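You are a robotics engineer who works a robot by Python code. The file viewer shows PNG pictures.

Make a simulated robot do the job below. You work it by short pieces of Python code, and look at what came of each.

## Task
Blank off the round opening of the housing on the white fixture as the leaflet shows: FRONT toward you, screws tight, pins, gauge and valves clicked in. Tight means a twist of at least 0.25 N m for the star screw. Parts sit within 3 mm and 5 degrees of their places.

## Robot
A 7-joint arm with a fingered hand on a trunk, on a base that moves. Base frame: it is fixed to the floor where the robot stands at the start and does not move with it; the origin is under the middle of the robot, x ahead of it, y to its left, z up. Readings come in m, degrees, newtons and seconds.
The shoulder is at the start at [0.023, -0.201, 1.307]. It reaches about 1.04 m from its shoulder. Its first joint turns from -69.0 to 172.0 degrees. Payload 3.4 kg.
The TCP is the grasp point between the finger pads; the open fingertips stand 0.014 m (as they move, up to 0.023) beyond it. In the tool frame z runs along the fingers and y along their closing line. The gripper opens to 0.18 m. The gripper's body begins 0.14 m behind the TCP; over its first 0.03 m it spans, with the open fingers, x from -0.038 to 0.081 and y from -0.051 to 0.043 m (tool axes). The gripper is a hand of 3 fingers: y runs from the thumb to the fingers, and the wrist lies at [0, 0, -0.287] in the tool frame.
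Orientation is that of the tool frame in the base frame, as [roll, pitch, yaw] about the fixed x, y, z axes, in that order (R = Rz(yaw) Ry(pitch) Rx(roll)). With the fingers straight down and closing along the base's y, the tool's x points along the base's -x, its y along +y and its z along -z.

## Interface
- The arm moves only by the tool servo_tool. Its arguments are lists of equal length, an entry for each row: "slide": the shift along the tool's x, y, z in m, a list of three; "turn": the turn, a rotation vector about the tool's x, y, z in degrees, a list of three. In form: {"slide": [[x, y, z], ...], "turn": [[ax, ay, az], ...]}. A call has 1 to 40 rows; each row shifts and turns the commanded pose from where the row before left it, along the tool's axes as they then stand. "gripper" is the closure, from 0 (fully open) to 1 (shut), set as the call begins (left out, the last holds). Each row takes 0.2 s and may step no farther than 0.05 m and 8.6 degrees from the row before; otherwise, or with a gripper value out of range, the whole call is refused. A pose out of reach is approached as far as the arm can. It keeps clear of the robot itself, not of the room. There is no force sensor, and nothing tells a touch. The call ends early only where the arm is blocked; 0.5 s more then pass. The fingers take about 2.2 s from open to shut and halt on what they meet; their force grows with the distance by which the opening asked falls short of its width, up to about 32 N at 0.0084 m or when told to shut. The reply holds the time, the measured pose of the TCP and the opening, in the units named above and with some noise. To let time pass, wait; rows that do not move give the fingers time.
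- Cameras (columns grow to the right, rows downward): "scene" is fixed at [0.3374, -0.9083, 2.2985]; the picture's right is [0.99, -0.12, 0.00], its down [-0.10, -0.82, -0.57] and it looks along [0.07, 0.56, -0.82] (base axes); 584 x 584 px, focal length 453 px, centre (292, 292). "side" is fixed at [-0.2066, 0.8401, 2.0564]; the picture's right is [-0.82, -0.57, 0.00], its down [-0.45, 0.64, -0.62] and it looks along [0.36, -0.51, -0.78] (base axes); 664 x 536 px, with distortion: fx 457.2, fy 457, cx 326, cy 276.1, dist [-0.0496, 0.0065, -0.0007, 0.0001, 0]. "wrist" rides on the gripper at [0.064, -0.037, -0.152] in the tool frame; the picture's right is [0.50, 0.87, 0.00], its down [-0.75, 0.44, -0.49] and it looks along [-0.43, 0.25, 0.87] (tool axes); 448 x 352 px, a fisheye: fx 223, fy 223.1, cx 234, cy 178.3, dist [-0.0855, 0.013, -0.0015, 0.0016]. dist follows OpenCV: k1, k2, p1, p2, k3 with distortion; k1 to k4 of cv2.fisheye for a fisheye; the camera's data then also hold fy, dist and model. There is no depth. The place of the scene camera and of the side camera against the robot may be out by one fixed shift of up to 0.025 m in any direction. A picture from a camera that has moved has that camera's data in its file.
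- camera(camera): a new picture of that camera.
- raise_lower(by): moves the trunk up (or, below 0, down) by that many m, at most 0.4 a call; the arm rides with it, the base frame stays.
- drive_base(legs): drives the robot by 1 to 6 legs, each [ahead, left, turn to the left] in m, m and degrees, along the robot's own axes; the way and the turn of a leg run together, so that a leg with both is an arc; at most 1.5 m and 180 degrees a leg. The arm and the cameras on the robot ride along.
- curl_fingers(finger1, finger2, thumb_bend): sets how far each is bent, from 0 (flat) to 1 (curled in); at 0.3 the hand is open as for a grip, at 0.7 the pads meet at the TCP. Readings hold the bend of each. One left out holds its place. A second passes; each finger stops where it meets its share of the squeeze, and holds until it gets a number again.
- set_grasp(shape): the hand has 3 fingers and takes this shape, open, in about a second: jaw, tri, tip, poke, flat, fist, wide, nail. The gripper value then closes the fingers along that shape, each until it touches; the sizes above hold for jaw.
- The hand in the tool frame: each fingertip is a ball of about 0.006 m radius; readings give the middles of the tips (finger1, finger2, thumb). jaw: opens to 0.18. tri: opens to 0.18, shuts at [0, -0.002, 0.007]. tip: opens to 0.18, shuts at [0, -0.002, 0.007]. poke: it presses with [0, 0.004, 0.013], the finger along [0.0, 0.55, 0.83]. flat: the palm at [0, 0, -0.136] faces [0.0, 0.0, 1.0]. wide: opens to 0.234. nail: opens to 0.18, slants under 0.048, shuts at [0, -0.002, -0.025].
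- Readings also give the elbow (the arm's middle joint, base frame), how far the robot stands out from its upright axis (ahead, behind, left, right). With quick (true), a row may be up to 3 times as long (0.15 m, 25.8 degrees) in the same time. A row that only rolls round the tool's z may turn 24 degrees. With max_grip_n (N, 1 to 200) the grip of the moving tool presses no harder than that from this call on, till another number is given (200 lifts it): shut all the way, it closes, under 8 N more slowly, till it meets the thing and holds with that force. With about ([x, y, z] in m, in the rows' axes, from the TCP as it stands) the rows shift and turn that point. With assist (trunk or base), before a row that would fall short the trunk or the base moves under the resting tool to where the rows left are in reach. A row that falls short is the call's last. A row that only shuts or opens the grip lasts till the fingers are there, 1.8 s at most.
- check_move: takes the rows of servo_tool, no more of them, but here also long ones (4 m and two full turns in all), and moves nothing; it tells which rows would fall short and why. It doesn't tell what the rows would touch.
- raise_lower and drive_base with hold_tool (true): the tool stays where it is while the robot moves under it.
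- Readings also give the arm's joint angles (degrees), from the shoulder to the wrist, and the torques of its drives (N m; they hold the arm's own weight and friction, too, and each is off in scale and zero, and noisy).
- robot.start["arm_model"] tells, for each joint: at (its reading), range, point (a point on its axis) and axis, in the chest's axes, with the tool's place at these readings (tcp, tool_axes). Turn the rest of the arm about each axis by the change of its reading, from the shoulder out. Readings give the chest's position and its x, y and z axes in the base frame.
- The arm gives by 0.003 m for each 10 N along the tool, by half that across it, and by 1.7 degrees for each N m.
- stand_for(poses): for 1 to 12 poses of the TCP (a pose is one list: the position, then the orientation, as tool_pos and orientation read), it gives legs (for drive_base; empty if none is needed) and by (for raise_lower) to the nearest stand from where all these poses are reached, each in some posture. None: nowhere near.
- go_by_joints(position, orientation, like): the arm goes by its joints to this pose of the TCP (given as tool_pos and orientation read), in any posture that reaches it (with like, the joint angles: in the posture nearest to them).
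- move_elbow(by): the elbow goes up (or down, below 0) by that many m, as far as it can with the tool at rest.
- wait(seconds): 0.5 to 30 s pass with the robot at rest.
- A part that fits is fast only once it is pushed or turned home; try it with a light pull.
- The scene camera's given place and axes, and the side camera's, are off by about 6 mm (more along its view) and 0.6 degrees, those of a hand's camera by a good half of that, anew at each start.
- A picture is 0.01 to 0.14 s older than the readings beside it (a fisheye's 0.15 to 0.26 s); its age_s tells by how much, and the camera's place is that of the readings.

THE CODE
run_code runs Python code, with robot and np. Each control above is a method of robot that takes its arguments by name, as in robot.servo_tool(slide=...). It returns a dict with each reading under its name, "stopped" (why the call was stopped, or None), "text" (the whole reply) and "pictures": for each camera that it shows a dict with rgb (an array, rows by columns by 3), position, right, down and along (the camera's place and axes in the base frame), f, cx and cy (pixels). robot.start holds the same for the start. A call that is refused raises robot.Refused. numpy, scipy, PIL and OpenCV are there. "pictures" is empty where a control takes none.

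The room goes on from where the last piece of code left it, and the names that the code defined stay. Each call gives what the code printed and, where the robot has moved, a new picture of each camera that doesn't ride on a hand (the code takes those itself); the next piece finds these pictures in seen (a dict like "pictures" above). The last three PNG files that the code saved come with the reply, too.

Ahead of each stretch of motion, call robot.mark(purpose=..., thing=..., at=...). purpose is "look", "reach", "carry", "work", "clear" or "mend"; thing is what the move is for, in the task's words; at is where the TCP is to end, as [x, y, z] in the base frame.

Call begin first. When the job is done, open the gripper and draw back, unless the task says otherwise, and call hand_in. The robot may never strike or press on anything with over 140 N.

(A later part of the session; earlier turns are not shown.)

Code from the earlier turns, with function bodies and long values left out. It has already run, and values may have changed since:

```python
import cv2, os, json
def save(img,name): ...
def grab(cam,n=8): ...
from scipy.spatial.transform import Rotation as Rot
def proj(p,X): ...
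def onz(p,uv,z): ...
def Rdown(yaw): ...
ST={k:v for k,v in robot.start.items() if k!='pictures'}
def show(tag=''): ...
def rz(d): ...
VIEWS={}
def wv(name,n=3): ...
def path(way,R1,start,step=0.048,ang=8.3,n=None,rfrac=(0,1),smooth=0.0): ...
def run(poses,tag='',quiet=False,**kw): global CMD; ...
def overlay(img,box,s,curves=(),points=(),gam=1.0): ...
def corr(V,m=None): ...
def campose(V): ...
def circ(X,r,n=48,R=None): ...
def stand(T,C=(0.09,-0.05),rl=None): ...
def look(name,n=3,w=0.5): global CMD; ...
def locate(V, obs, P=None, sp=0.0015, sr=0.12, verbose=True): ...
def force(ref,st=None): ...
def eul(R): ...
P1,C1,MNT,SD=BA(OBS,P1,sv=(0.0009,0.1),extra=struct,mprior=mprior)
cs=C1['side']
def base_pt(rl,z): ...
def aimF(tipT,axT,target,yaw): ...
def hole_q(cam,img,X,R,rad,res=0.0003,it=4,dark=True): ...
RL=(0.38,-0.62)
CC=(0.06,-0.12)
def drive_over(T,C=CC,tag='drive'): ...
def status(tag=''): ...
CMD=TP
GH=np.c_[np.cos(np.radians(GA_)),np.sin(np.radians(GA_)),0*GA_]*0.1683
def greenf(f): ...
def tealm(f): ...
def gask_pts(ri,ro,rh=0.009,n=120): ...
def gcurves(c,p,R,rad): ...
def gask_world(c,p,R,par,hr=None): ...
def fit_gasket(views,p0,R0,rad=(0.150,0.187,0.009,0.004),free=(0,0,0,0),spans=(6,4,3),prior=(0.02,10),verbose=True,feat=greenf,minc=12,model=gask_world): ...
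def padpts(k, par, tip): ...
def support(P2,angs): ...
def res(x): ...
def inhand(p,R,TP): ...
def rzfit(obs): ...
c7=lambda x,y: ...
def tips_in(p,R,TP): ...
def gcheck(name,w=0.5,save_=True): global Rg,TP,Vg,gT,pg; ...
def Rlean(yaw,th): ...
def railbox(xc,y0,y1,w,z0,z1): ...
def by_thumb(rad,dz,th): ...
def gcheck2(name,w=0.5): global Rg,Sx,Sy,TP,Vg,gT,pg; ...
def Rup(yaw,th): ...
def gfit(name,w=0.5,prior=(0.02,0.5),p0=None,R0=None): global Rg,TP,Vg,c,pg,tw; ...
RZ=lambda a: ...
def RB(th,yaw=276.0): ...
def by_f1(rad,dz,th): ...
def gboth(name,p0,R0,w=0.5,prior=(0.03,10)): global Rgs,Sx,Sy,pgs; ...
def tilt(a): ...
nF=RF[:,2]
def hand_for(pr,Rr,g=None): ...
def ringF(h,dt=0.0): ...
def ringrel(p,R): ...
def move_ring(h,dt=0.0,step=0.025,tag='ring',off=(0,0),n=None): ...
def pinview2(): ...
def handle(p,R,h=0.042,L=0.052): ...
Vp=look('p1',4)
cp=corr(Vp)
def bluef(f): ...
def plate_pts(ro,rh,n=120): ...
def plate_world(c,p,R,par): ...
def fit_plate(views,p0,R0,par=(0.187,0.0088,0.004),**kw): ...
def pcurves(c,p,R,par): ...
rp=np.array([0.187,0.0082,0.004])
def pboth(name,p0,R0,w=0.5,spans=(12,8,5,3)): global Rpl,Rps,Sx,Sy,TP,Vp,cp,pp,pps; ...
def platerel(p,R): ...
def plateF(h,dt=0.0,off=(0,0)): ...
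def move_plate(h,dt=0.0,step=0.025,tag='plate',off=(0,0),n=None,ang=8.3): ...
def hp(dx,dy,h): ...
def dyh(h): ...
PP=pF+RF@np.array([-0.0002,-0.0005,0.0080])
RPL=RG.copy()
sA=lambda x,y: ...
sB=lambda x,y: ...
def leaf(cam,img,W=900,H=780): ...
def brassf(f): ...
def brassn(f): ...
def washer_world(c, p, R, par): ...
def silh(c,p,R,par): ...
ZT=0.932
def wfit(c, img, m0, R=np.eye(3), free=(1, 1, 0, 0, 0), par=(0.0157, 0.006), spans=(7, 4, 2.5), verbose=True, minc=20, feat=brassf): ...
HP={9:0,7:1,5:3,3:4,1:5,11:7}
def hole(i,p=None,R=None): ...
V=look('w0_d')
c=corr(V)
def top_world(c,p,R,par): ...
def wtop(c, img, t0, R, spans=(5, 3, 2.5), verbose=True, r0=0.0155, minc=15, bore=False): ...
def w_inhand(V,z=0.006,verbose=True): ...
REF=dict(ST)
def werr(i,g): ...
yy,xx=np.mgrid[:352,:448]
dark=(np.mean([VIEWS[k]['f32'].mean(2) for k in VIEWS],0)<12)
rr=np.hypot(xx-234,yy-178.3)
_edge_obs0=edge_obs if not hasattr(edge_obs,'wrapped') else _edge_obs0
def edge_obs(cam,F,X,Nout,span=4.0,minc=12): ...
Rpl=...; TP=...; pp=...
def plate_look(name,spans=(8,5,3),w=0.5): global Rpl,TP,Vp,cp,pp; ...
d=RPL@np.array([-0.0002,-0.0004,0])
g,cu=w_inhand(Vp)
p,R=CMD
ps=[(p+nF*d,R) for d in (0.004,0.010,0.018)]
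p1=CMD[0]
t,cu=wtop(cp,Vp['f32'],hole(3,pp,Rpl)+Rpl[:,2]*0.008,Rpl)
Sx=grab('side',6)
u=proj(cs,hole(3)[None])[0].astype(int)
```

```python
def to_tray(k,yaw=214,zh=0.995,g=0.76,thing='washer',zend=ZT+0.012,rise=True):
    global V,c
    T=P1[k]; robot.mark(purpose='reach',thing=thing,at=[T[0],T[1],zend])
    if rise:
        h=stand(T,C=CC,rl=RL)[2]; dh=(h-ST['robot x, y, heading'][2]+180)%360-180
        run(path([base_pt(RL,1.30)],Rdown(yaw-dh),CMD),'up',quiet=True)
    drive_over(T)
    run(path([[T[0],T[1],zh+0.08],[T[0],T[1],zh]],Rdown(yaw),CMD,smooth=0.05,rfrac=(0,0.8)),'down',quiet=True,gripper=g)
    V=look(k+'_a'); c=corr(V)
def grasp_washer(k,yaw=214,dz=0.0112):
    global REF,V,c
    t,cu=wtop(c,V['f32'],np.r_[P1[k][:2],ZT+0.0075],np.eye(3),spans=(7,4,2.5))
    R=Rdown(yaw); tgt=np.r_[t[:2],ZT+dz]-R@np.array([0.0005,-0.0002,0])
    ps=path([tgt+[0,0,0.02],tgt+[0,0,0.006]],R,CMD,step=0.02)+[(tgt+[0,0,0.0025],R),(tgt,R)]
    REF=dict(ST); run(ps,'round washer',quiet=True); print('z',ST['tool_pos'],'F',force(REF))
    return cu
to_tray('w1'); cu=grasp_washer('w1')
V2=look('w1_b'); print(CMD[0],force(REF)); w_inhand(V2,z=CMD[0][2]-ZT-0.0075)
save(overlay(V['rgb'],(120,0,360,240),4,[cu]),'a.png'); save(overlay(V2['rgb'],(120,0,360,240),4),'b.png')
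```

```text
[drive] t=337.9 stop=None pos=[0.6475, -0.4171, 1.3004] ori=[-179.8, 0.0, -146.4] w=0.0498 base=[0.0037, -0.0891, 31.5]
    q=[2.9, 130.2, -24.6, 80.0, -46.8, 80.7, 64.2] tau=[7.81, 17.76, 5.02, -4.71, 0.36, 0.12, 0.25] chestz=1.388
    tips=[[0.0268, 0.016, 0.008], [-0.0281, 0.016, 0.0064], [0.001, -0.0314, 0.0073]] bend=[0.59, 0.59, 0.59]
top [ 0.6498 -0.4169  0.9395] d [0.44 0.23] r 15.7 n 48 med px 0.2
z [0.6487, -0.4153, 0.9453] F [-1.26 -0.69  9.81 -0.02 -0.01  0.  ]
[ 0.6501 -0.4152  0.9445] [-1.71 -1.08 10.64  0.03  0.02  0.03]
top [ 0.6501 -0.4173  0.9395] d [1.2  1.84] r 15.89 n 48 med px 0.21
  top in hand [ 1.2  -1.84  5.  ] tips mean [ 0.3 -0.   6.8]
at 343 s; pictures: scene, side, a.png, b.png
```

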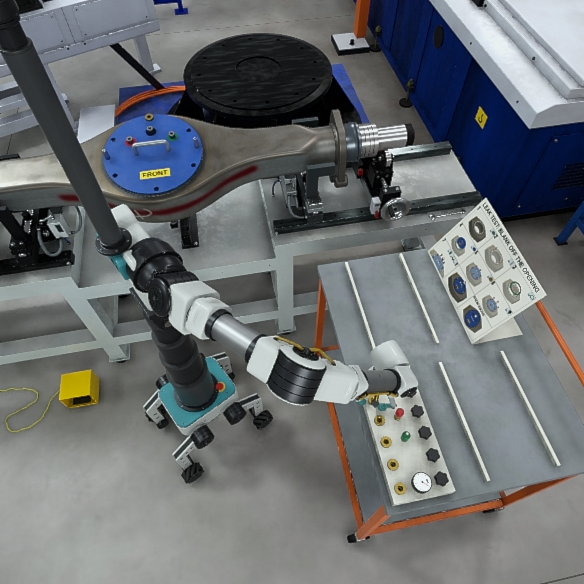

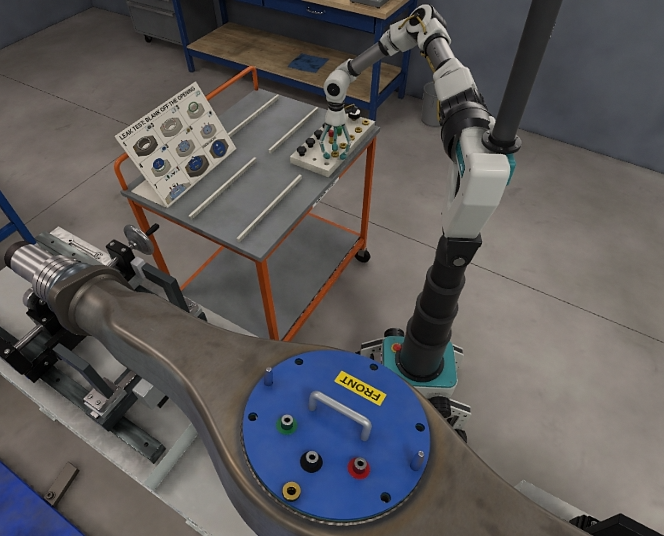

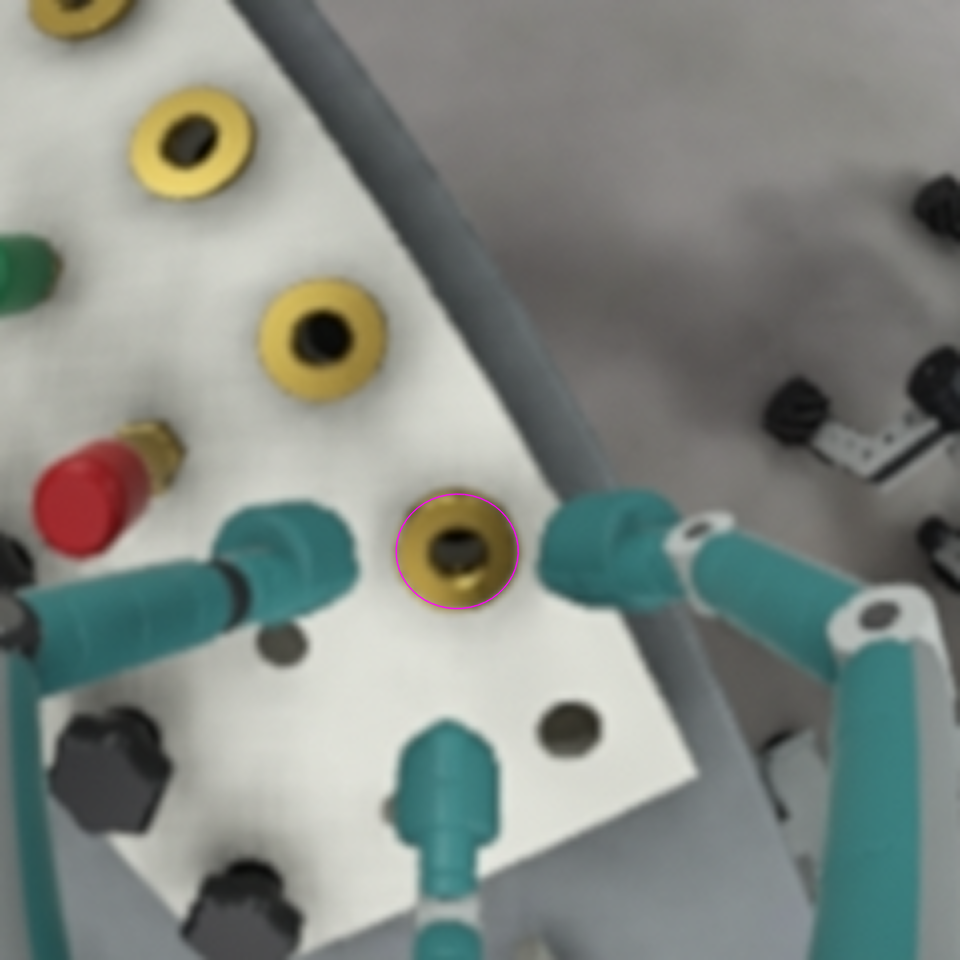

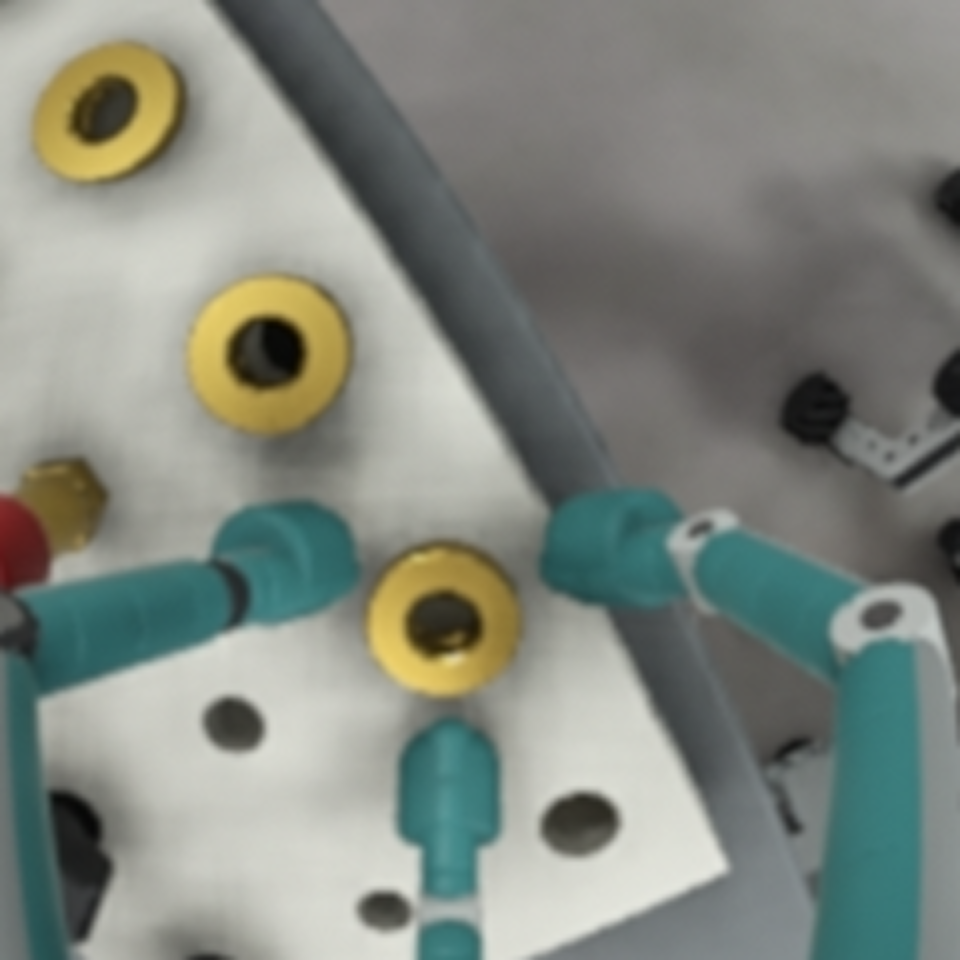

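```python
p,R=CMD
t=p+R@np.array([0.0007,-0.0014,-0.0006])
r=run([(t,R)]*5,'close',gripper=1.0,max_grip_n=5)
print(force(REF))
V=look('w1_c'); show('after'); print(CMD[0],force(REF)); g,cu=w_inhand(V,z=0.0052)
save(np.hstack([overlay(VIEWS['w0_c']['rgb'],(190,110,280,200),7),overlay(V['rgb'],(190,110,280,200),7,[cu])]),'a.png')
```

```text
[close] t=344.0 stop=None pos=[0.6501, -0.4156, 0.9457] ori=[-179.9, 0.5, -146.0] w=0.0319 base=[0.0038, -0.089, 31.5]
    q=[-31.9, 106.7, -12.9, 81.5, -63.2, 48.6, 71.8] tau=[8.12, 14.4, 3.37, -1.98, -0.05, -0.05, 0.13] chestz=1.3864
    tips=[[0.0241, 0.0157, 0.0084], [-0.0171, 0.0101, 0.0067], [-0.0004, -0.0193, 0.0073]] bend=[0.6, 0.64, 0.64]
[-0.53 -0.26  7.92 -0.05 -0.01 -0.07]
[after] t=344.5 stop=None pos=[0.6501, -0.4157, 0.9457] ori=[180.0, 0.4, -145.9] w=0.0318 base=[0.0038, -0.089, 31.5]
    q=[-31.8, 106.7, -13.0, 81.5, -63.2, 48.6, 71.7] tau=[7.94, 14.22, 3.16, -1.95, -0.14, 0.1, 0.17] chestz=1.3873
    tips=[[0.0241, 0.0157, 0.0084], [-0.0171, 0.0101, 0.0067], [-0.0004, -0.0193, 0.0073]] bend=[0.6, 0.64, 0.64]
[ 0.6503 -0.4169  0.9457] [-0.11  0.19  7.88 -0.04 -0.   -0.03]
top [ 0.6485 -0.417   0.9405] d [ 1.59 -0.9 ] r 15.98 n 36 med px 0.2
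  top in hand [1.59 0.9  5.2 ] tips mean [2.2 2.2 7.5]
at 345 s; pictures: scene, side, a.png
```

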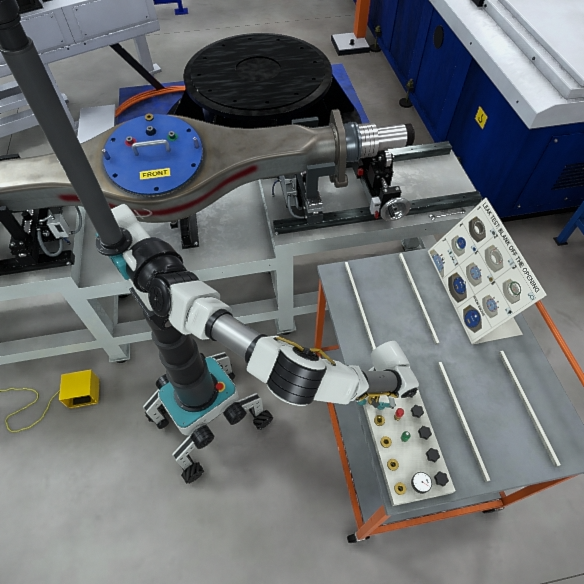

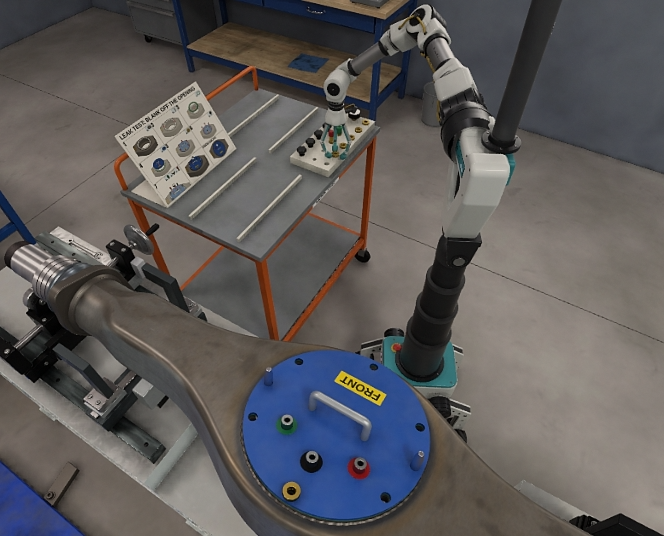

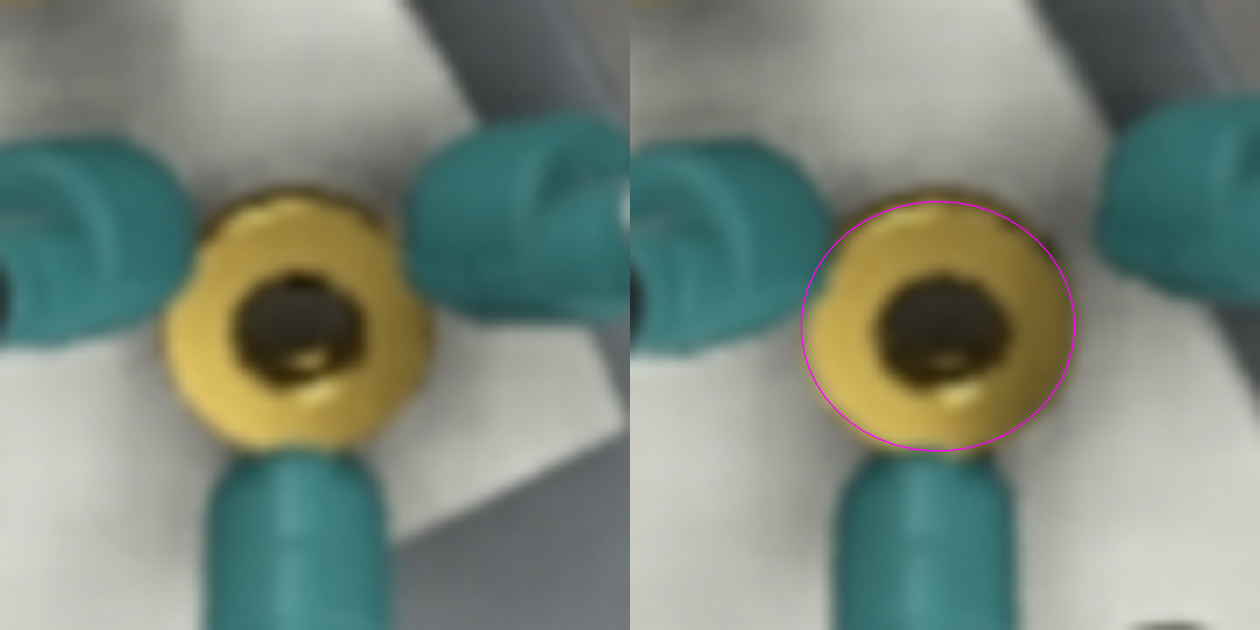

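```python
p,R=CMD
r=run([(p+[0,0,0.0014],R)]*4,'ease')
print(force(REF))
V=look('w1_d'); show('after'); print(CMD[0],force(REF)); g,cu=w_inhand(V,z=0.0052)
save(np.hstack([overlay(VIEWS['w0_c']['rgb'],(190,110,280,200),7),overlay(V['rgb'],(190,110,280,200),7,[cu])]),'a.png')
```

```text
[ease] t=345.4 stop=None pos=[0.6501, -0.4159, 0.9457] ori=[-180.0, 0.4, -146.0] w=0.032 base=[0.0038, -0.089, 31.5]
    q=[-31.5, 106.6, -13.3, 81.5, -63.2, 48.6, 71.7] tau=[8.43, 14.84, 3.23, -1.98, -0.23, 0.26, 0.18] chestz=1.3873
    tips=[[0.0241, 0.0157, 0.0084], [-0.0171, 0.0101, 0.0067], [-0.0004, -0.0193, 0.0073]] bend=[0.6, 0.64, 0.64]
[ 0.35  0.82  6.11 -0.01  0.01 -0.02]
[after] t=345.9 stop=None pos=[0.6501, -0.4159, 0.9457] ori=[-180.0, 0.4, -146.0] w=0.032 base=[0.0038, -0.089, 31.5]
    q=[-31.5, 106.6, -13.3, 81.5, -63.2, 48.6, 71.7] tau=[8.02, 15.02, 3.3, -2.13, -0.23, 0.25, 0.19] chestz=1.3873
    tips=[[0.0241, 0.0157, 0.0084], [-0.0171, 0.0101, 0.0067], [-0.0004, -0.0193, 0.0073]] bend=[0.6, 0.64, 0.64]
[ 0.6503 -0.4171  0.9456] [ 0.26  0.9   6.19 -0.01  0.   -0.01]
top [ 0.6485 -0.417   0.9404] d [ 1.48 -1.08] r 16.02 n 36 med px 0.18
  top in hand [1.48 1.08 5.2 ] tips mean [2.2 2.2 7.5]
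at 346 s; pictures: scene, side, a.png
```

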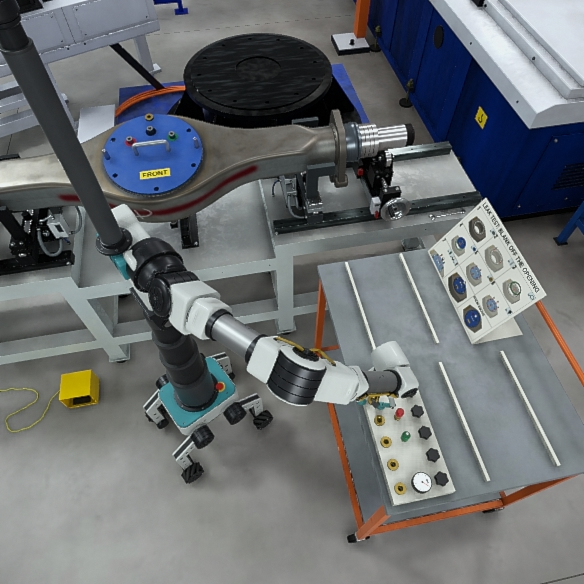

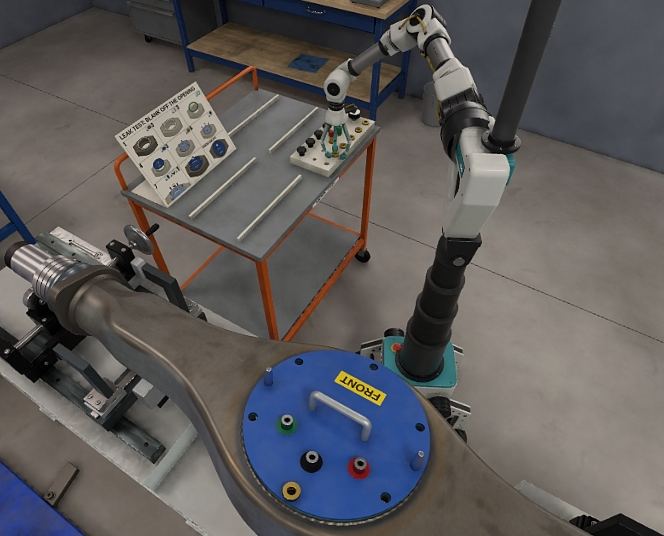

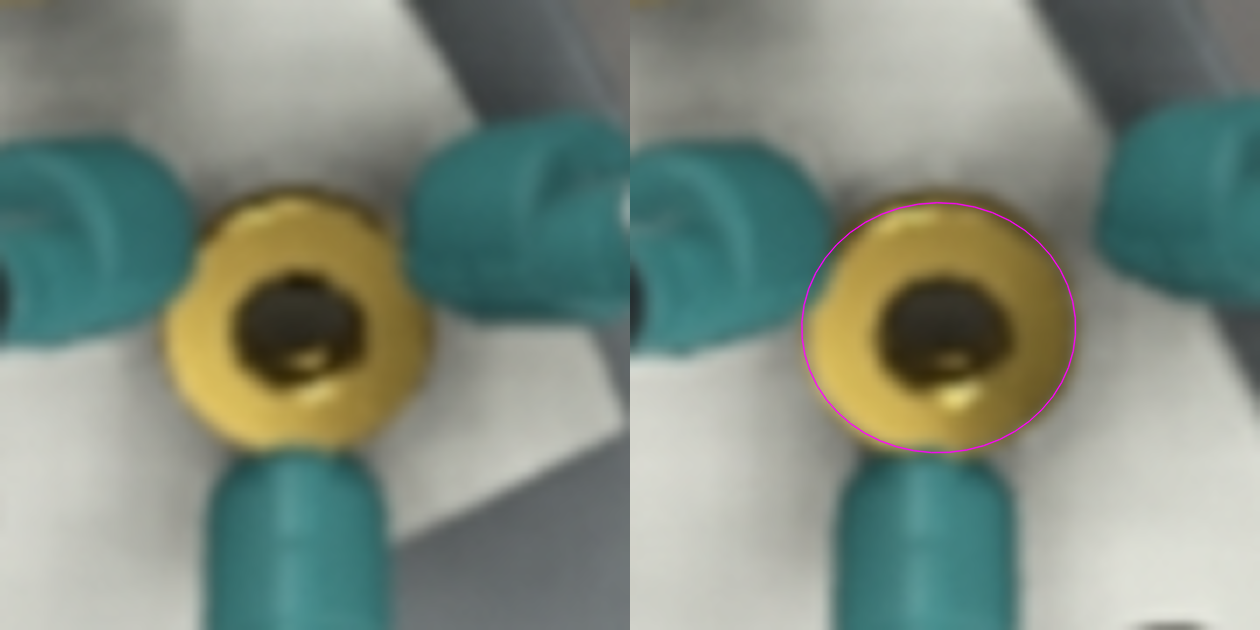

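```python
print('w0 hover->low (no contact):',force(VIEWS['w0_a']['st'],VIEWS['w0_b']['st']),force(VIEWS['w0_a']['st'],VIEWS['w0_c']['st']))
print('w1:',[force(VIEWS['w1_a']['st'],VIEWS[k]['st'])[:3] for k in ['w1_b','w1_c','w1_d']])
V=VIEWS['w1_d']; c=corr(V); p,R=campose(V)
tips=np.array(ST['fingertips'])@R.T+p; print(tips)
edge=np.linspace(np.r_[P1['t0'][:2],ZT],np.r_[P1['t3'][:2],ZT],60)
save(overlay(V['rgb'],(170,60,330,220),7,[proj(c,edge)]+[proj(c,circ(t_,0.006)) for t_ in tips]),'a.png')
# tray edge distance from the washer
for uv in [(252,110),(258,119),(240,92),(279,160),(285,172)]:
    pass
g=V['f32'].mean(2)
pts=[]
for v in range(20,122,10):
    row=g[v]; u0=int(np.interp(v,[0,125],[172,262])); seg=row[u0-10:u0+12]; k=np.argmin(np.diff(seg)); pts.append(onz(c,np.array([u0-10+k+0.5,v]),ZT))
pts=np.array(pts); print(((pts-np.r_[0.6485,-0.417,ZT])@rz(4.15)*1000).round(1))
```

```text
w0 hover->low (no contact): [ 0.14 -0.2   1.29 -0.01  0.03 -0.01] [-0.65 -0.86  3.36  0.01  0.01 -0.01]
w1: [array([-1.71, -1.08, 10.64]), array([-0.11,  0.19,  7.88]), array([0.26, 0.9 , 6.19])]
[[ 0.6216 -0.4175  0.9371]
 [ 0.6589 -0.3991  0.9391]
 [ 0.6615 -0.4328  0.9383]]
[[[ -28.8 -117.9    0. ]]

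 [[ -28.7 -106.5    0. ]]

 [[ -27.5  -96.4    0. ]]

 [[ -27.6  -85.8    0. ]]

 [[ -28.4  -75.2    0. ]]

 [[ -28.1  -65.5    0. ]]

 [[ -28.6  -55.6    0. ]]

 [[ -27.1  -46.9    0. ]]

 [[ -28.4  -36.6    0. ]]

 [[ -27.7  -27.4    0. ]]

 [[ -27.8  -17.6    0. ]]]
at 346 s; pictures: a.png
```

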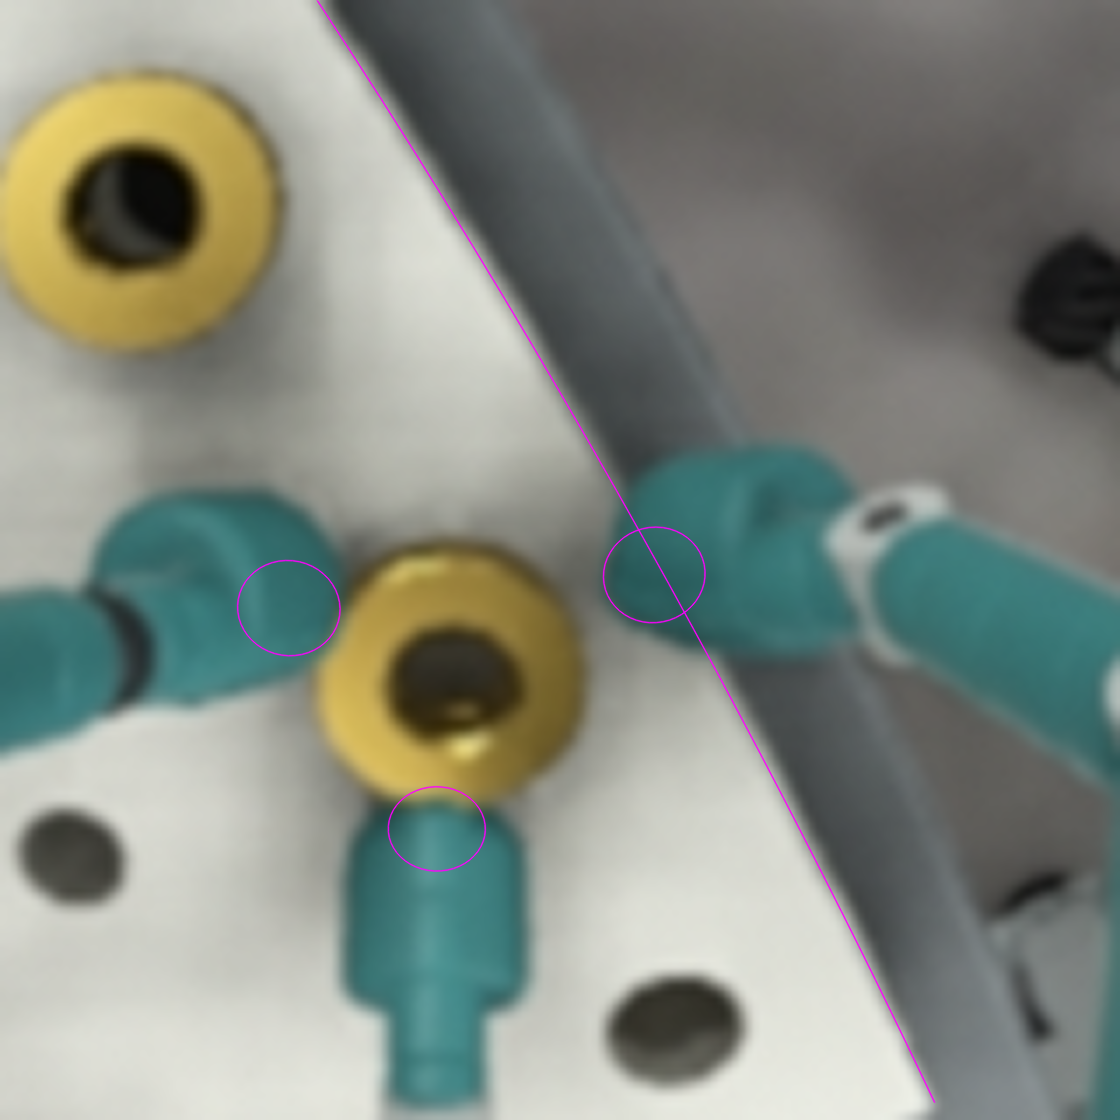

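```python
p,R=CMD
r=run([(p+[0,0,0.002],R)]*4,'ease')
print(force(REF))
V=look('w1_e'); show('after'); print(CMD[0],force(REF)); g,cu=w_inhand(V,z=0.0052)
save(np.hstack([overlay(VIEWS['w0_c']['rgb'],(190,110,280,200),7),overlay(V['rgb'],(190,110,280,200),7,[cu])]),'a.png')
```

```text
[ease] t=346.9 stop=None pos=[0.6495, -0.4177, 0.9476] ori=[-180.0, 0.3, -146.0] w=0.0306 base=[0.0038, -0.089, 31.5]
    q=[-30.3, 106.7, -14.3, 82.0, -63.4, 48.6, 71.9] tau=[8.81, 16.26, 3.67, -0.63, 0.23, 0.88, 0.25] chestz=1.3871
    tips=[[0.0197, 0.0126, 0.006], [-0.0169, 0.011, 0.007], [-0.0004, -0.0193, 0.0073]] bend=[0.63, 0.64, 0.64]
[ 3.01 -0.22  2.05  0.04  0.04  0.04]
[after] t=347.4 stop=None pos=[0.6494, -0.4176, 0.9475] ori=[-180.0, 0.3, -146.0] w=0.0307 base=[0.0038, -0.089, 31.5]
    q=[-30.2, 106.7, -14.4, 82.0, -63.4, 48.6, 72.0] tau=[9.08, 16.49, 3.67, -0.61, 0.24, 0.91, 0.25] chestz=1.3871
    tips=[[0.0197, 0.0126, 0.006], [-0.0173, 0.0098, 0.0069], [-0.0004, -0.0193, 0.0073]] bend=[0.63, 0.64, 0.64]
[ 0.6491 -0.4179  0.9461] [ 3.13 -0.14  1.45  0.04  0.04  0.04]
top [ 0.6473 -0.4181  0.9409] d [ 1.63 -0.88] r 16.05 n 31 med px 0.17
  top in hand [1.63 0.88 5.2 ] tips mean [0.7 1.  6.7]
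at 347 s; pictures: scene, side, a.png
```

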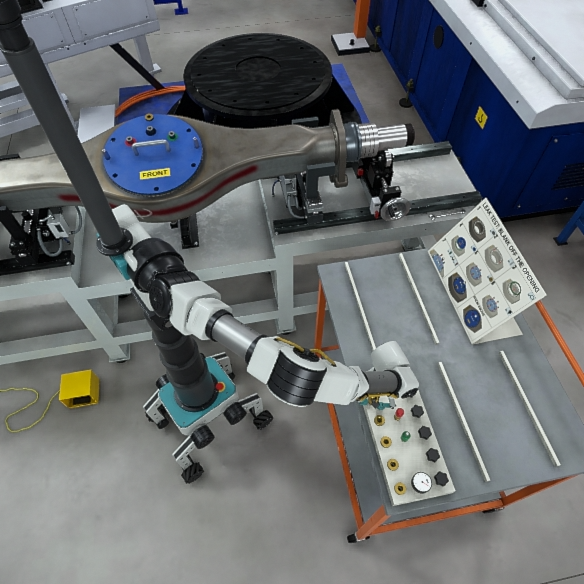

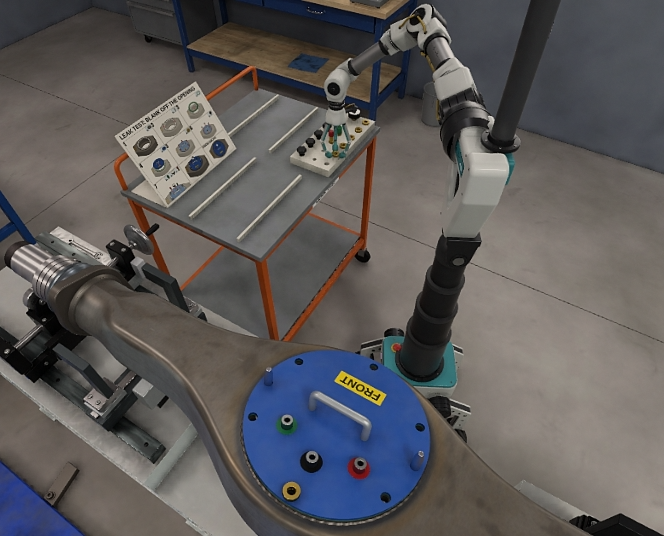

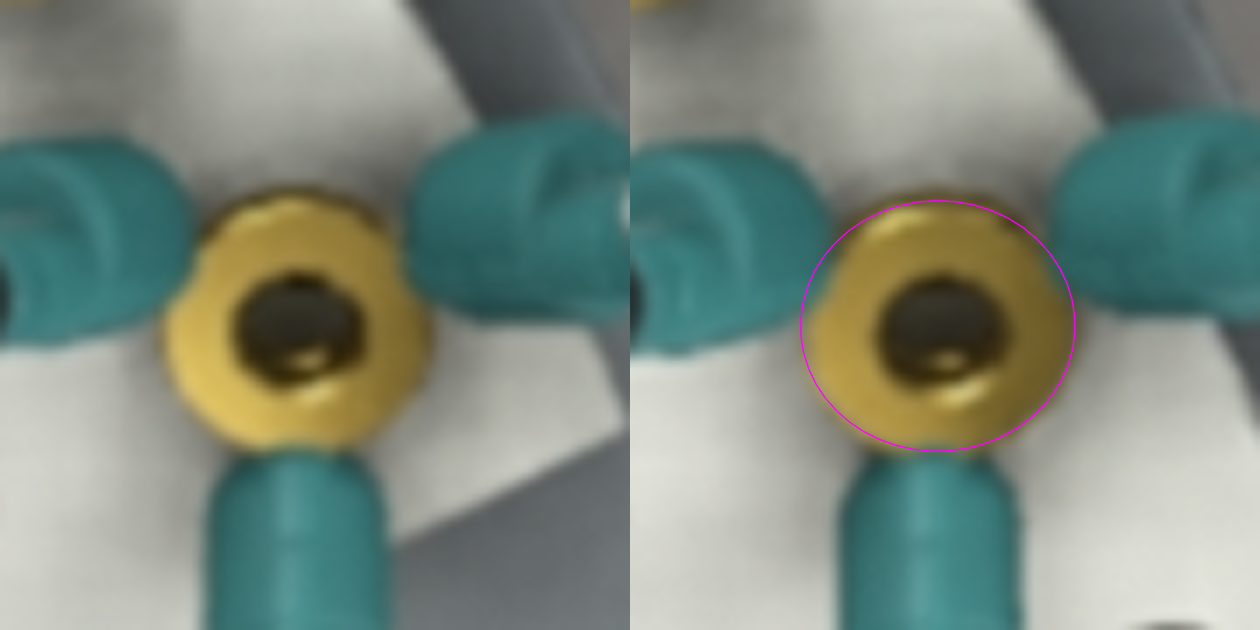

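```python
def trayfeat(V,ws=('w2','w3'),hs=('w0h','pin1h','pin0h')):
    c=corr(V); obs=[]
    for k in ws:
        f=wtop(c,V['f32'],TRAY[k],np.eye(3),verbose=False)
        if f: obs.append((k,TRAY[k],proj(c,f[0][None])[0]))
    g=V['f32'].mean(2)
    for k in hs:
        X=TRAY[k].copy(); rad=0.0085 if k[0]=='w' else 0.0065
        q=hole_q(c,V['f32'],X,np.eye(3),rad)
        if q is not None: obs.append((k,TRAY[k],proj(c,q[0][None])[0]))
    return obs
O_=np.array([0.6446,-0.3511,0]); RT=rz(4.15)
TRAY={}
for i in range(6):
    TRAY[f'w{i}']=O_+RT@[0,-0.066*i,ZT+0.0075]; TRAY[f'w{i}h']=O_+RT@[0,-0.066*i,ZT]
TRAY['pin0h']=O_+RT@[0.057,0,ZT]; TRAY['pin1h']=O_+RT@[0.057,-0.066,ZT]
for k in ['w1_a','w1_b','w1_c','w1_d','w1_e']:
    V=VIEWS[k]; ob=trayfeat(V); print(k,[o[0] for o in ob],V['st']['tool_pos'],campose(V)[0])
    locate(V,[(o[1],o[2],0.15) for o in ob],sp=0.003,sr=0.08)
for k in ['w0_a','w0_b','w0_c']:
    V=VIEWS[k]; ob=trayfeat(V,ws=('w1','w2'),hs=('pin1h','pin0h')); print(k,[o[0] for o in ob],V['st']['tool_pos'],campose(V)[0])
    locate(V,[(o[1],o[2],0.15) for o in ob],sp=0.003,sr=0.08)
```

```text
w1_a ['w2', 'w3', 'w0h'] [0.6521, -0.4165, 0.9959] [ 0.6522 -0.4176  0.9952]
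locate: d [-0.56 -0.53  0.63] [-0.01 -0.   -0.03] sd [0.15 0.15 0.31] err [0.12 0.06 0.07] -> tool [ 0.6517 -0.4181  0.9958] [ 179.94   -0.4  -145.92]
w1_b ['w2', 'w3', 'w0h', 'pin1h'] [0.649, -0.4153, 0.9454] [ 0.6501 -0.4152  0.9445]
locate: d [-1.    0.1   1.36] [-0.02  0.    0.07] sd [0.09 0.09 0.19] err [0.08 0.11 0.03 0.08] -> tool [ 0.6491 -0.4151  0.9459] [-179.84    0.6  -146.  ]
w1_c ['w2', 'w3', 'w0h', 'pin1h'] [0.6501, -0.4157, 0.9457] [ 0.6503 -0.4169  0.9457]
locate: d [-0.37 -0.13  0.27] [-0.04 -0.    0.01] sd [0.1  0.09 0.2 ] err [0.15 0.14 0.09 0.04] -> tool [ 0.65   -0.417   0.9459] [ 180.      0.46 -145.92]
w1_d ['w2', 'w3', 'w0h', 'pin1h'] [0.6501, -0.4159, 0.9457] [ 0.6503 -0.4171  0.9456]
locate: d [-0.41 -0.11  0.38] [-0.04 -0.01  0.01] sd [0.09 0.09 0.19] err [0.14 0.12 0.09 0.05] -> tool [ 0.6499 -0.4172  0.946 ] [ 179.94    0.5  -145.94]
w1_e ['w2', 'w3', 'w0h', 'pin1h'] [0.6494, -0.4176, 0.9475] [ 0.6491 -0.4179  0.9461]
locate: d [ 0.4  -0.11  0.94] [-0.02 -0.   -0.03] sd [0.09 0.09 0.19] err [0.15 0.08 0.07 0.02] -> tool [ 0.6495 -0.418   0.947 ] [ 179.98    0.5  -145.96]
w0_a ['w1', 'w2', 'pin1h'] [0.6427, -0.3505, 0.9944] [ 0.6429 -0.35    0.9944]
locate: d [ 0.27 -0.78  0.06] [-0.01  0.01  0.04] sd [0.21 0.14 0.55] err [0.04 0.13 0.08] -> tool [ 0.6432 -0.3508  0.9944] [-179.95   -0.01 -145.82]
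w0_b ['w1', 'w2', 'pin1h', 'pin0h'] [0.6452, -0.3504, 0.9473] [ 0.6459 -0.3516  0.9462]
locate: d [0.23 0.87 1.1 ] [-0.01  0.    0.02] sd [0.13 0.09 0.26] err [0.1  0.11 0.05 0.03] -> tool [ 0.6461 -0.3507  0.9473] [-179.95   -0.01 -145.75]
w0_c ['w1', 'w2', 'pin1h', 'pin0h'] [0.6455, -0.3506, 0.9466] [ 0.646  -0.3514  0.946 ]
locate: d [-0.49 -0.38  0.89] [-0.01  0.   -0.03] sd [0.13 0.09 0.26] err [0.11 0.06 0.05 0.1 ] -> tool [ 0.6455 -0.3518  0.9469] [-179.96   -0.1  -145.72]
at 347 s; pictures: none, as the robot has not moved
```

```python
ims=[]
for k in ['w0_c','w0_d','w0_e','w0_f','w1_d','w1_e']:
    im=overlay(VIEWS[k]['rgb'],(200,125,266,191),6,gam=0.8)
    for x in range(0,396,48): cv2.line(im,(x,0),(x,395),(255,255,255),1); cv2.line(im,(0,x),(395,x),(255,255,255),1)
    cv2.putText(im,k,(3,14),0,0.5,(255,0,0),1); ims.append(im)
save(np.vstack([np.hstack(ims[:3]),np.hstack(ims[3:])]),'a.png')
def teal(f): return (f[...,1]+f[...,2])/2-f[...,0]-0.9*np.clip(f[...,2]-f[...,1],0,None)
for k in ['w0_c','w0_d','w0_e','w0_f','w1_d','w1_e']:
    f=VIEWS[k]['f32']; gm=f.mean(2); out=[]
    # knuckle marks of the three fingers
    for (x0,y0,x1,y1) in [(108,143,138,168),(318,143,348,168),(222,214,242,226)]:
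        ref=VIEWS['w0_c']['f32'].mean(2)[y0:y1,x0:x1].astype(np.float32); big=gm[y0-6:y1+6,x0-6:x1+6].astype(np.float32)
        m=cv2.matchTemplate(cv2.resize(big,None,fx=8,fy=8,interpolation=cv2.INTER_CUBIC),cv2.resize(ref,None,fx=8,fy=8,interpolation=cv2.INTER_CUBIC),cv2.TM_CCOEFF_NORMED)
        j=np.unravel_index(m.argmax(),m.shape); out.append((j[1]/8-6,j[0]/8-6))
    print(k,out,VIEWS[k]['st']['grip_width'])
```

```text
w0_c [(np.float64(0.0), np.float64(0.0)), (np.float64(0.0), np.float64(0.0)), (np.float64(0.0), np.float64(0.0))] 0.0274
w0_d [(np.float64(6.0), np.float64(0.625)), (np.float64(0.0), np.float64(0.125)), (np.float64(-0.125), np.float64(0.0))] 0.0274
w0_e [(np.float64(5.125), np.float64(-1.625)), (np.float64(-0.375), np.float64(0.0)), (np.float64(-0.25), np.float64(0.125))] 0.0283
w0_f [(np.float64(4.5), np.float64(-1.0)), (np.float64(-0.875), np.float64(-0.25)), (np.float64(1.0), np.float64(0.0))] 0.0283
w1_d [(np.float64(1.125), np.float64(0.25)), (np.float64(6.0), np.float64(-0.875)), (np.float64(1.0), np.float64(0.25))] 0.032
w1_e [(np.float64(0.625), np.float64(0.125)), (np.float64(4.0), np.float64(-1.0)), (np.float64(1.5), np.float64(0.125))] 0.0307
at 347 s; pictures: a.png
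```

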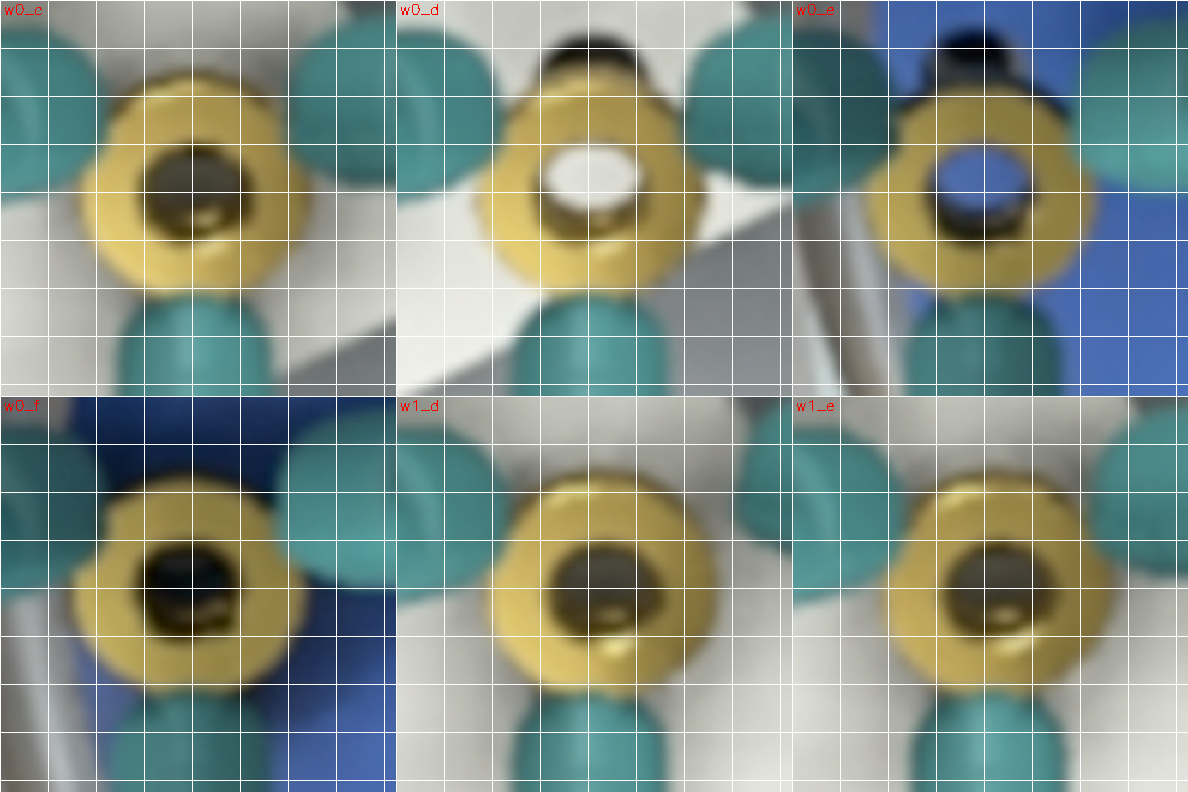

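```python
robot.mark(purpose='mend',thing='washer',at=list(CMD[0]-[0,0,0.0015]))
p,R=CMD
run([(p,R),(p-[0,0,0.001],R),(p-[0,0,0.0017],R)],'loosen',gripper=0.80); print(force(REF))
run([CMD]*4,'close',gripper=1.0,max_grip_n=3.5); print(force(REF))
V=look('w1_f'); show('after'); print(CMD[0],force(REF)); g,cu=w_inhand(V,z=0.0056)
ob=trayfeat(V); locate(V,[(o[1],o[2],0.15) for o in ob],sp=0.003,sr=0.08)
def gridcrop(ks):
    ims=[]
    for k in ks:
        im=overlay(VIEWS[k]['rgb'],(200,125,266,191),6,gam=0.8)
        for x in range(0,396,48): cv2.line(im,(x,0),(x,395),(255,255,255),1); cv2.line(im,(0,x),(395,x),(255,255,255),1)
        cv2.putText(im,k,(3,14),0,0.5,(255,0,0),1); ims.append(im)
    return np.hstack(ims)
save(gridcrop(['w0_c','w1_e','w1_f']),'a.png')
```

```text
[loosen] t=349.0 stop=None pos=[0.6494, -0.4166, 0.9458] ori=[179.9, 0.4, -146.0] w=0.0355 base=[0.0038, -0.089, 31.5]
    q=[-30.8, 106.7, -13.9, 82.0, -63.4, 48.6, 72.0] tau=[8.67, 15.82, 4.82, -2.23, 0.29, 0.03, 0.18] chestz=1.3865
    tips=[[0.0189, 0.0118, 0.0064], [-0.0185, 0.0114, 0.0068], [0.0003, -0.0216, 0.0057]] bend=[0.63, 0.63, 0.62]
[-0.14 -0.76  4.15 -0.04 -0.03 -0.02]
[close] t=350.0 stop=None pos=[0.6498, -0.4165, 0.9463] ori=[179.9, 0.4, -146.0] w=0.0294 base=[0.0038, -0.089, 31.5]
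    q=[-30.8, 106.6, -13.9, 81.9, -63.3, 48.7, 71.8] tau=[8.88, 15.71, 3.77, -2.36, -0.05, 0.32, 0.14] chestz=1.3865
    tips=[[0.0173, 0.0109, 0.007], [-0.018, 0.0101, 0.0074], [0.0, -0.0196, 0.0075]] bend=[0.64, 0.64, 0.64]
[ 0.58  0.72  3.79 -0.04 -0.01 -0.06]
[after] t=350.5 stop=None pos=[0.6498, -0.4167, 0.9463] ori=[179.9, 0.4, -146.0] w=0.0293 base=[0.0038, -0.089, 31.5]
    q=[-30.8, 106.6, -13.9, 81.9, -63.3, 48.6, 71.8] tau=[8.42, 16.03, 3.71, -2.1, -0.03, 0.28, 0.2] chestz=1.3865
    tips=[[0.0173, 0.0109, 0.007], [-0.018, 0.0101, 0.0074], [0.0, -0.0196, 0.0075]] bend=[0.64, 0.64, 0.64]
[ 0.6497 -0.4161  0.9457] [ 0.5   0.54  4.26 -0.01  0.   -0.  ]
top [ 0.6496 -0.4162  0.9401] d [0.2  0.07] r 16.03 n 30 med px 0.15
  top in hand [ 0.2  -0.07  5.6 ] tips mean [-0.2  0.5  7.3]
locate: d [-1.21 -1.54  0.58] [-0.04  0.    0.06] sd [0.09 0.1  0.2 ] err [0.11 0.18 0.06 0.08] -> tool [ 0.6485 -0.4176  0.9463] [ 179.91    0.42 -145.96]
at 351 s; pictures: scene, side, a.png
```

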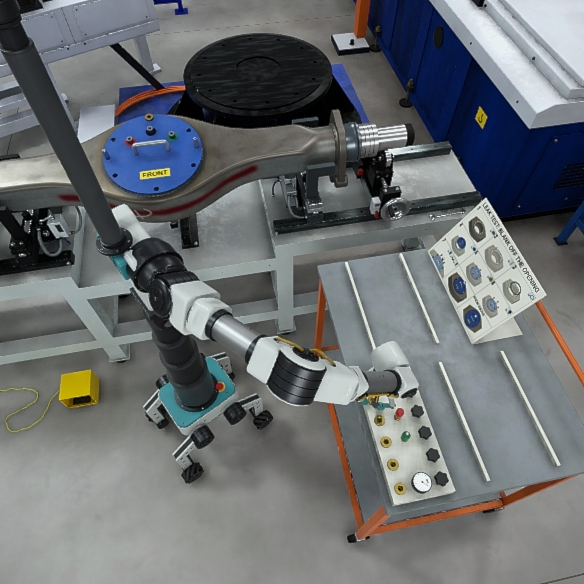

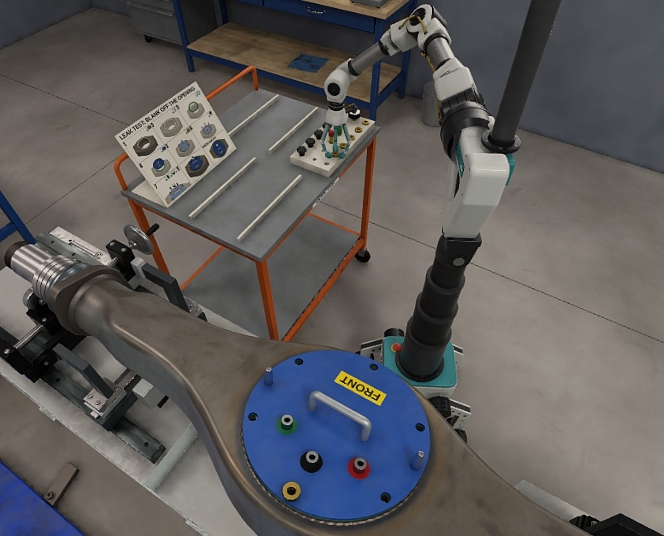

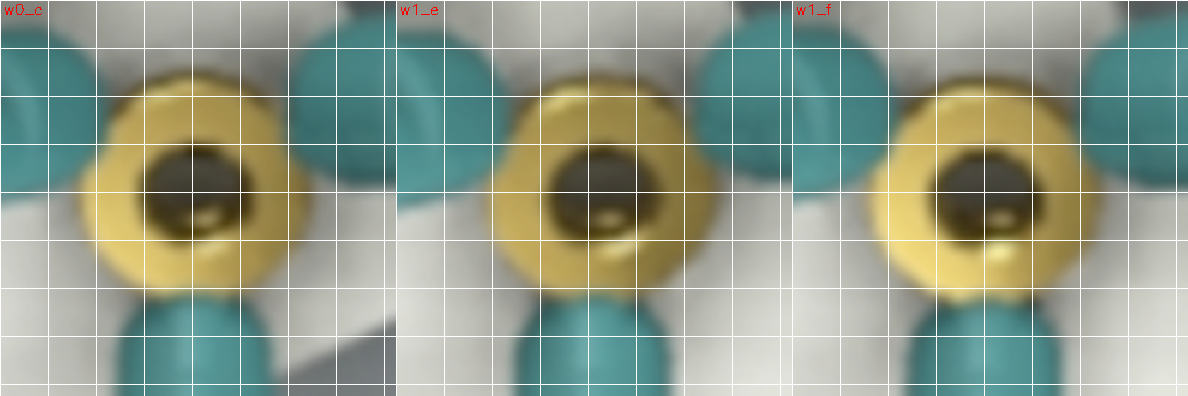

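```python
COVER={3:'w'}
_pp0=plate_pts(rp[0],rp[1]); print(_pp0[0].shape)
def plate_world(c,p,R,par):
    Xl,Nl=plate_pts(par[0],par[1]); Xl=Xl.copy(); nh=(len(Xl)-120)//8
    Xw=Xl@R.T+p; Nw=Nl@R.T
    vis=((c['position']-Xw)*Nw).sum(1)>0; vis[120:]=False
    Xw=Xw-np.outer(vis,R[:,2])*par[2]
    for i,kind in COVER.items():
        j=HP[i]; sl=slice(120+j*nh,120+(j+1)*nh); ctr=p+R@GH[j]; out=-Nw[sl]
        if kind=='w':
            near=((c['position']-ctr)*out).sum(1)>0
            Xw[sl]=ctr+out*0.016+np.outer(np.where(near,0.0005,0.007),R[:,2])
        else: Xw[sl]=ctr+R[:,2]*5.0   # out of the picture
    for j in (2,6): Xw[120+j*nh:120+(j+1)*nh]=p+R[:,2]*5.0
    return Xw,Nw
print([np.round(_pp0[0][120+12*j:132+12*j].mean(0),4) for j in range(8)] if len(_pp0[0])==216 else len(_pp0[0]))
```

```text
(216, 3)
[array([-0.1683,  0.    ,  0.    ]), array([-0.0841,  0.1458,  0.    ]), array([0.    , 0.1683, 0.    ]), array([0.0842, 0.1458, 0.    ]), array([0.1683, 0.    , 0.    ]), array([ 0.0842, -0.1458,  0.    ]), array([ 0.    , -0.1683,  0.    ]), array([-0.0841, -0.1458,  0.    ])]
at 351 s; pictures: none, as the robot has not moved
```

```python
def standpt(i):
    H=hole(i)+nF*0.06
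    return H+np.array([0,-0.035 if i in (1,3,5) else 0,0])
def lift_for(i,yaw,thing='washer',zt=0.014,slow=(0.004,0.012,0.028)):
    robot.mark(purpose='carry',thing=thing,at=list(hole(i)+nF*zt))
    h=stand(standpt(i),C=CC,rl=RL)[2]; dh=(h-ST['robot x, y, heading'][2]+180)%360-180
    p,R=CMD; ps=[(p+[0,0,d],R) for d in slow]
    ps+=path([p+[0,0,0.13],base_pt(RL,1.30)],Rdown(yaw-dh),ps[-1],smooth=0.08,rfrac=(0.15,1))
    return run(ps,'lift',quiet=True)
lift_for(1,350)
V=wv('w1_g'); print(ST['grip_width'],ST['fingertips']); w_inhand(V,z=0.0056)
save(gridcrop(['w1_f','w1_g']),'a.png')
```

```text
0.029 [[0.0173, 0.0109, 0.007], [-0.018, 0.0101, 0.0074], [0.0, -0.0196, 0.0075]]
top [ 0.6508 -0.4192  1.2904] d [0.8  0.43] r 16.15 n 30 med px 0.19
  top in hand [ 0.8  -0.43  5.6 ] tips mean [-0.2  0.5  7.3]
at 354 s; pictures: scene, side, a.png
```

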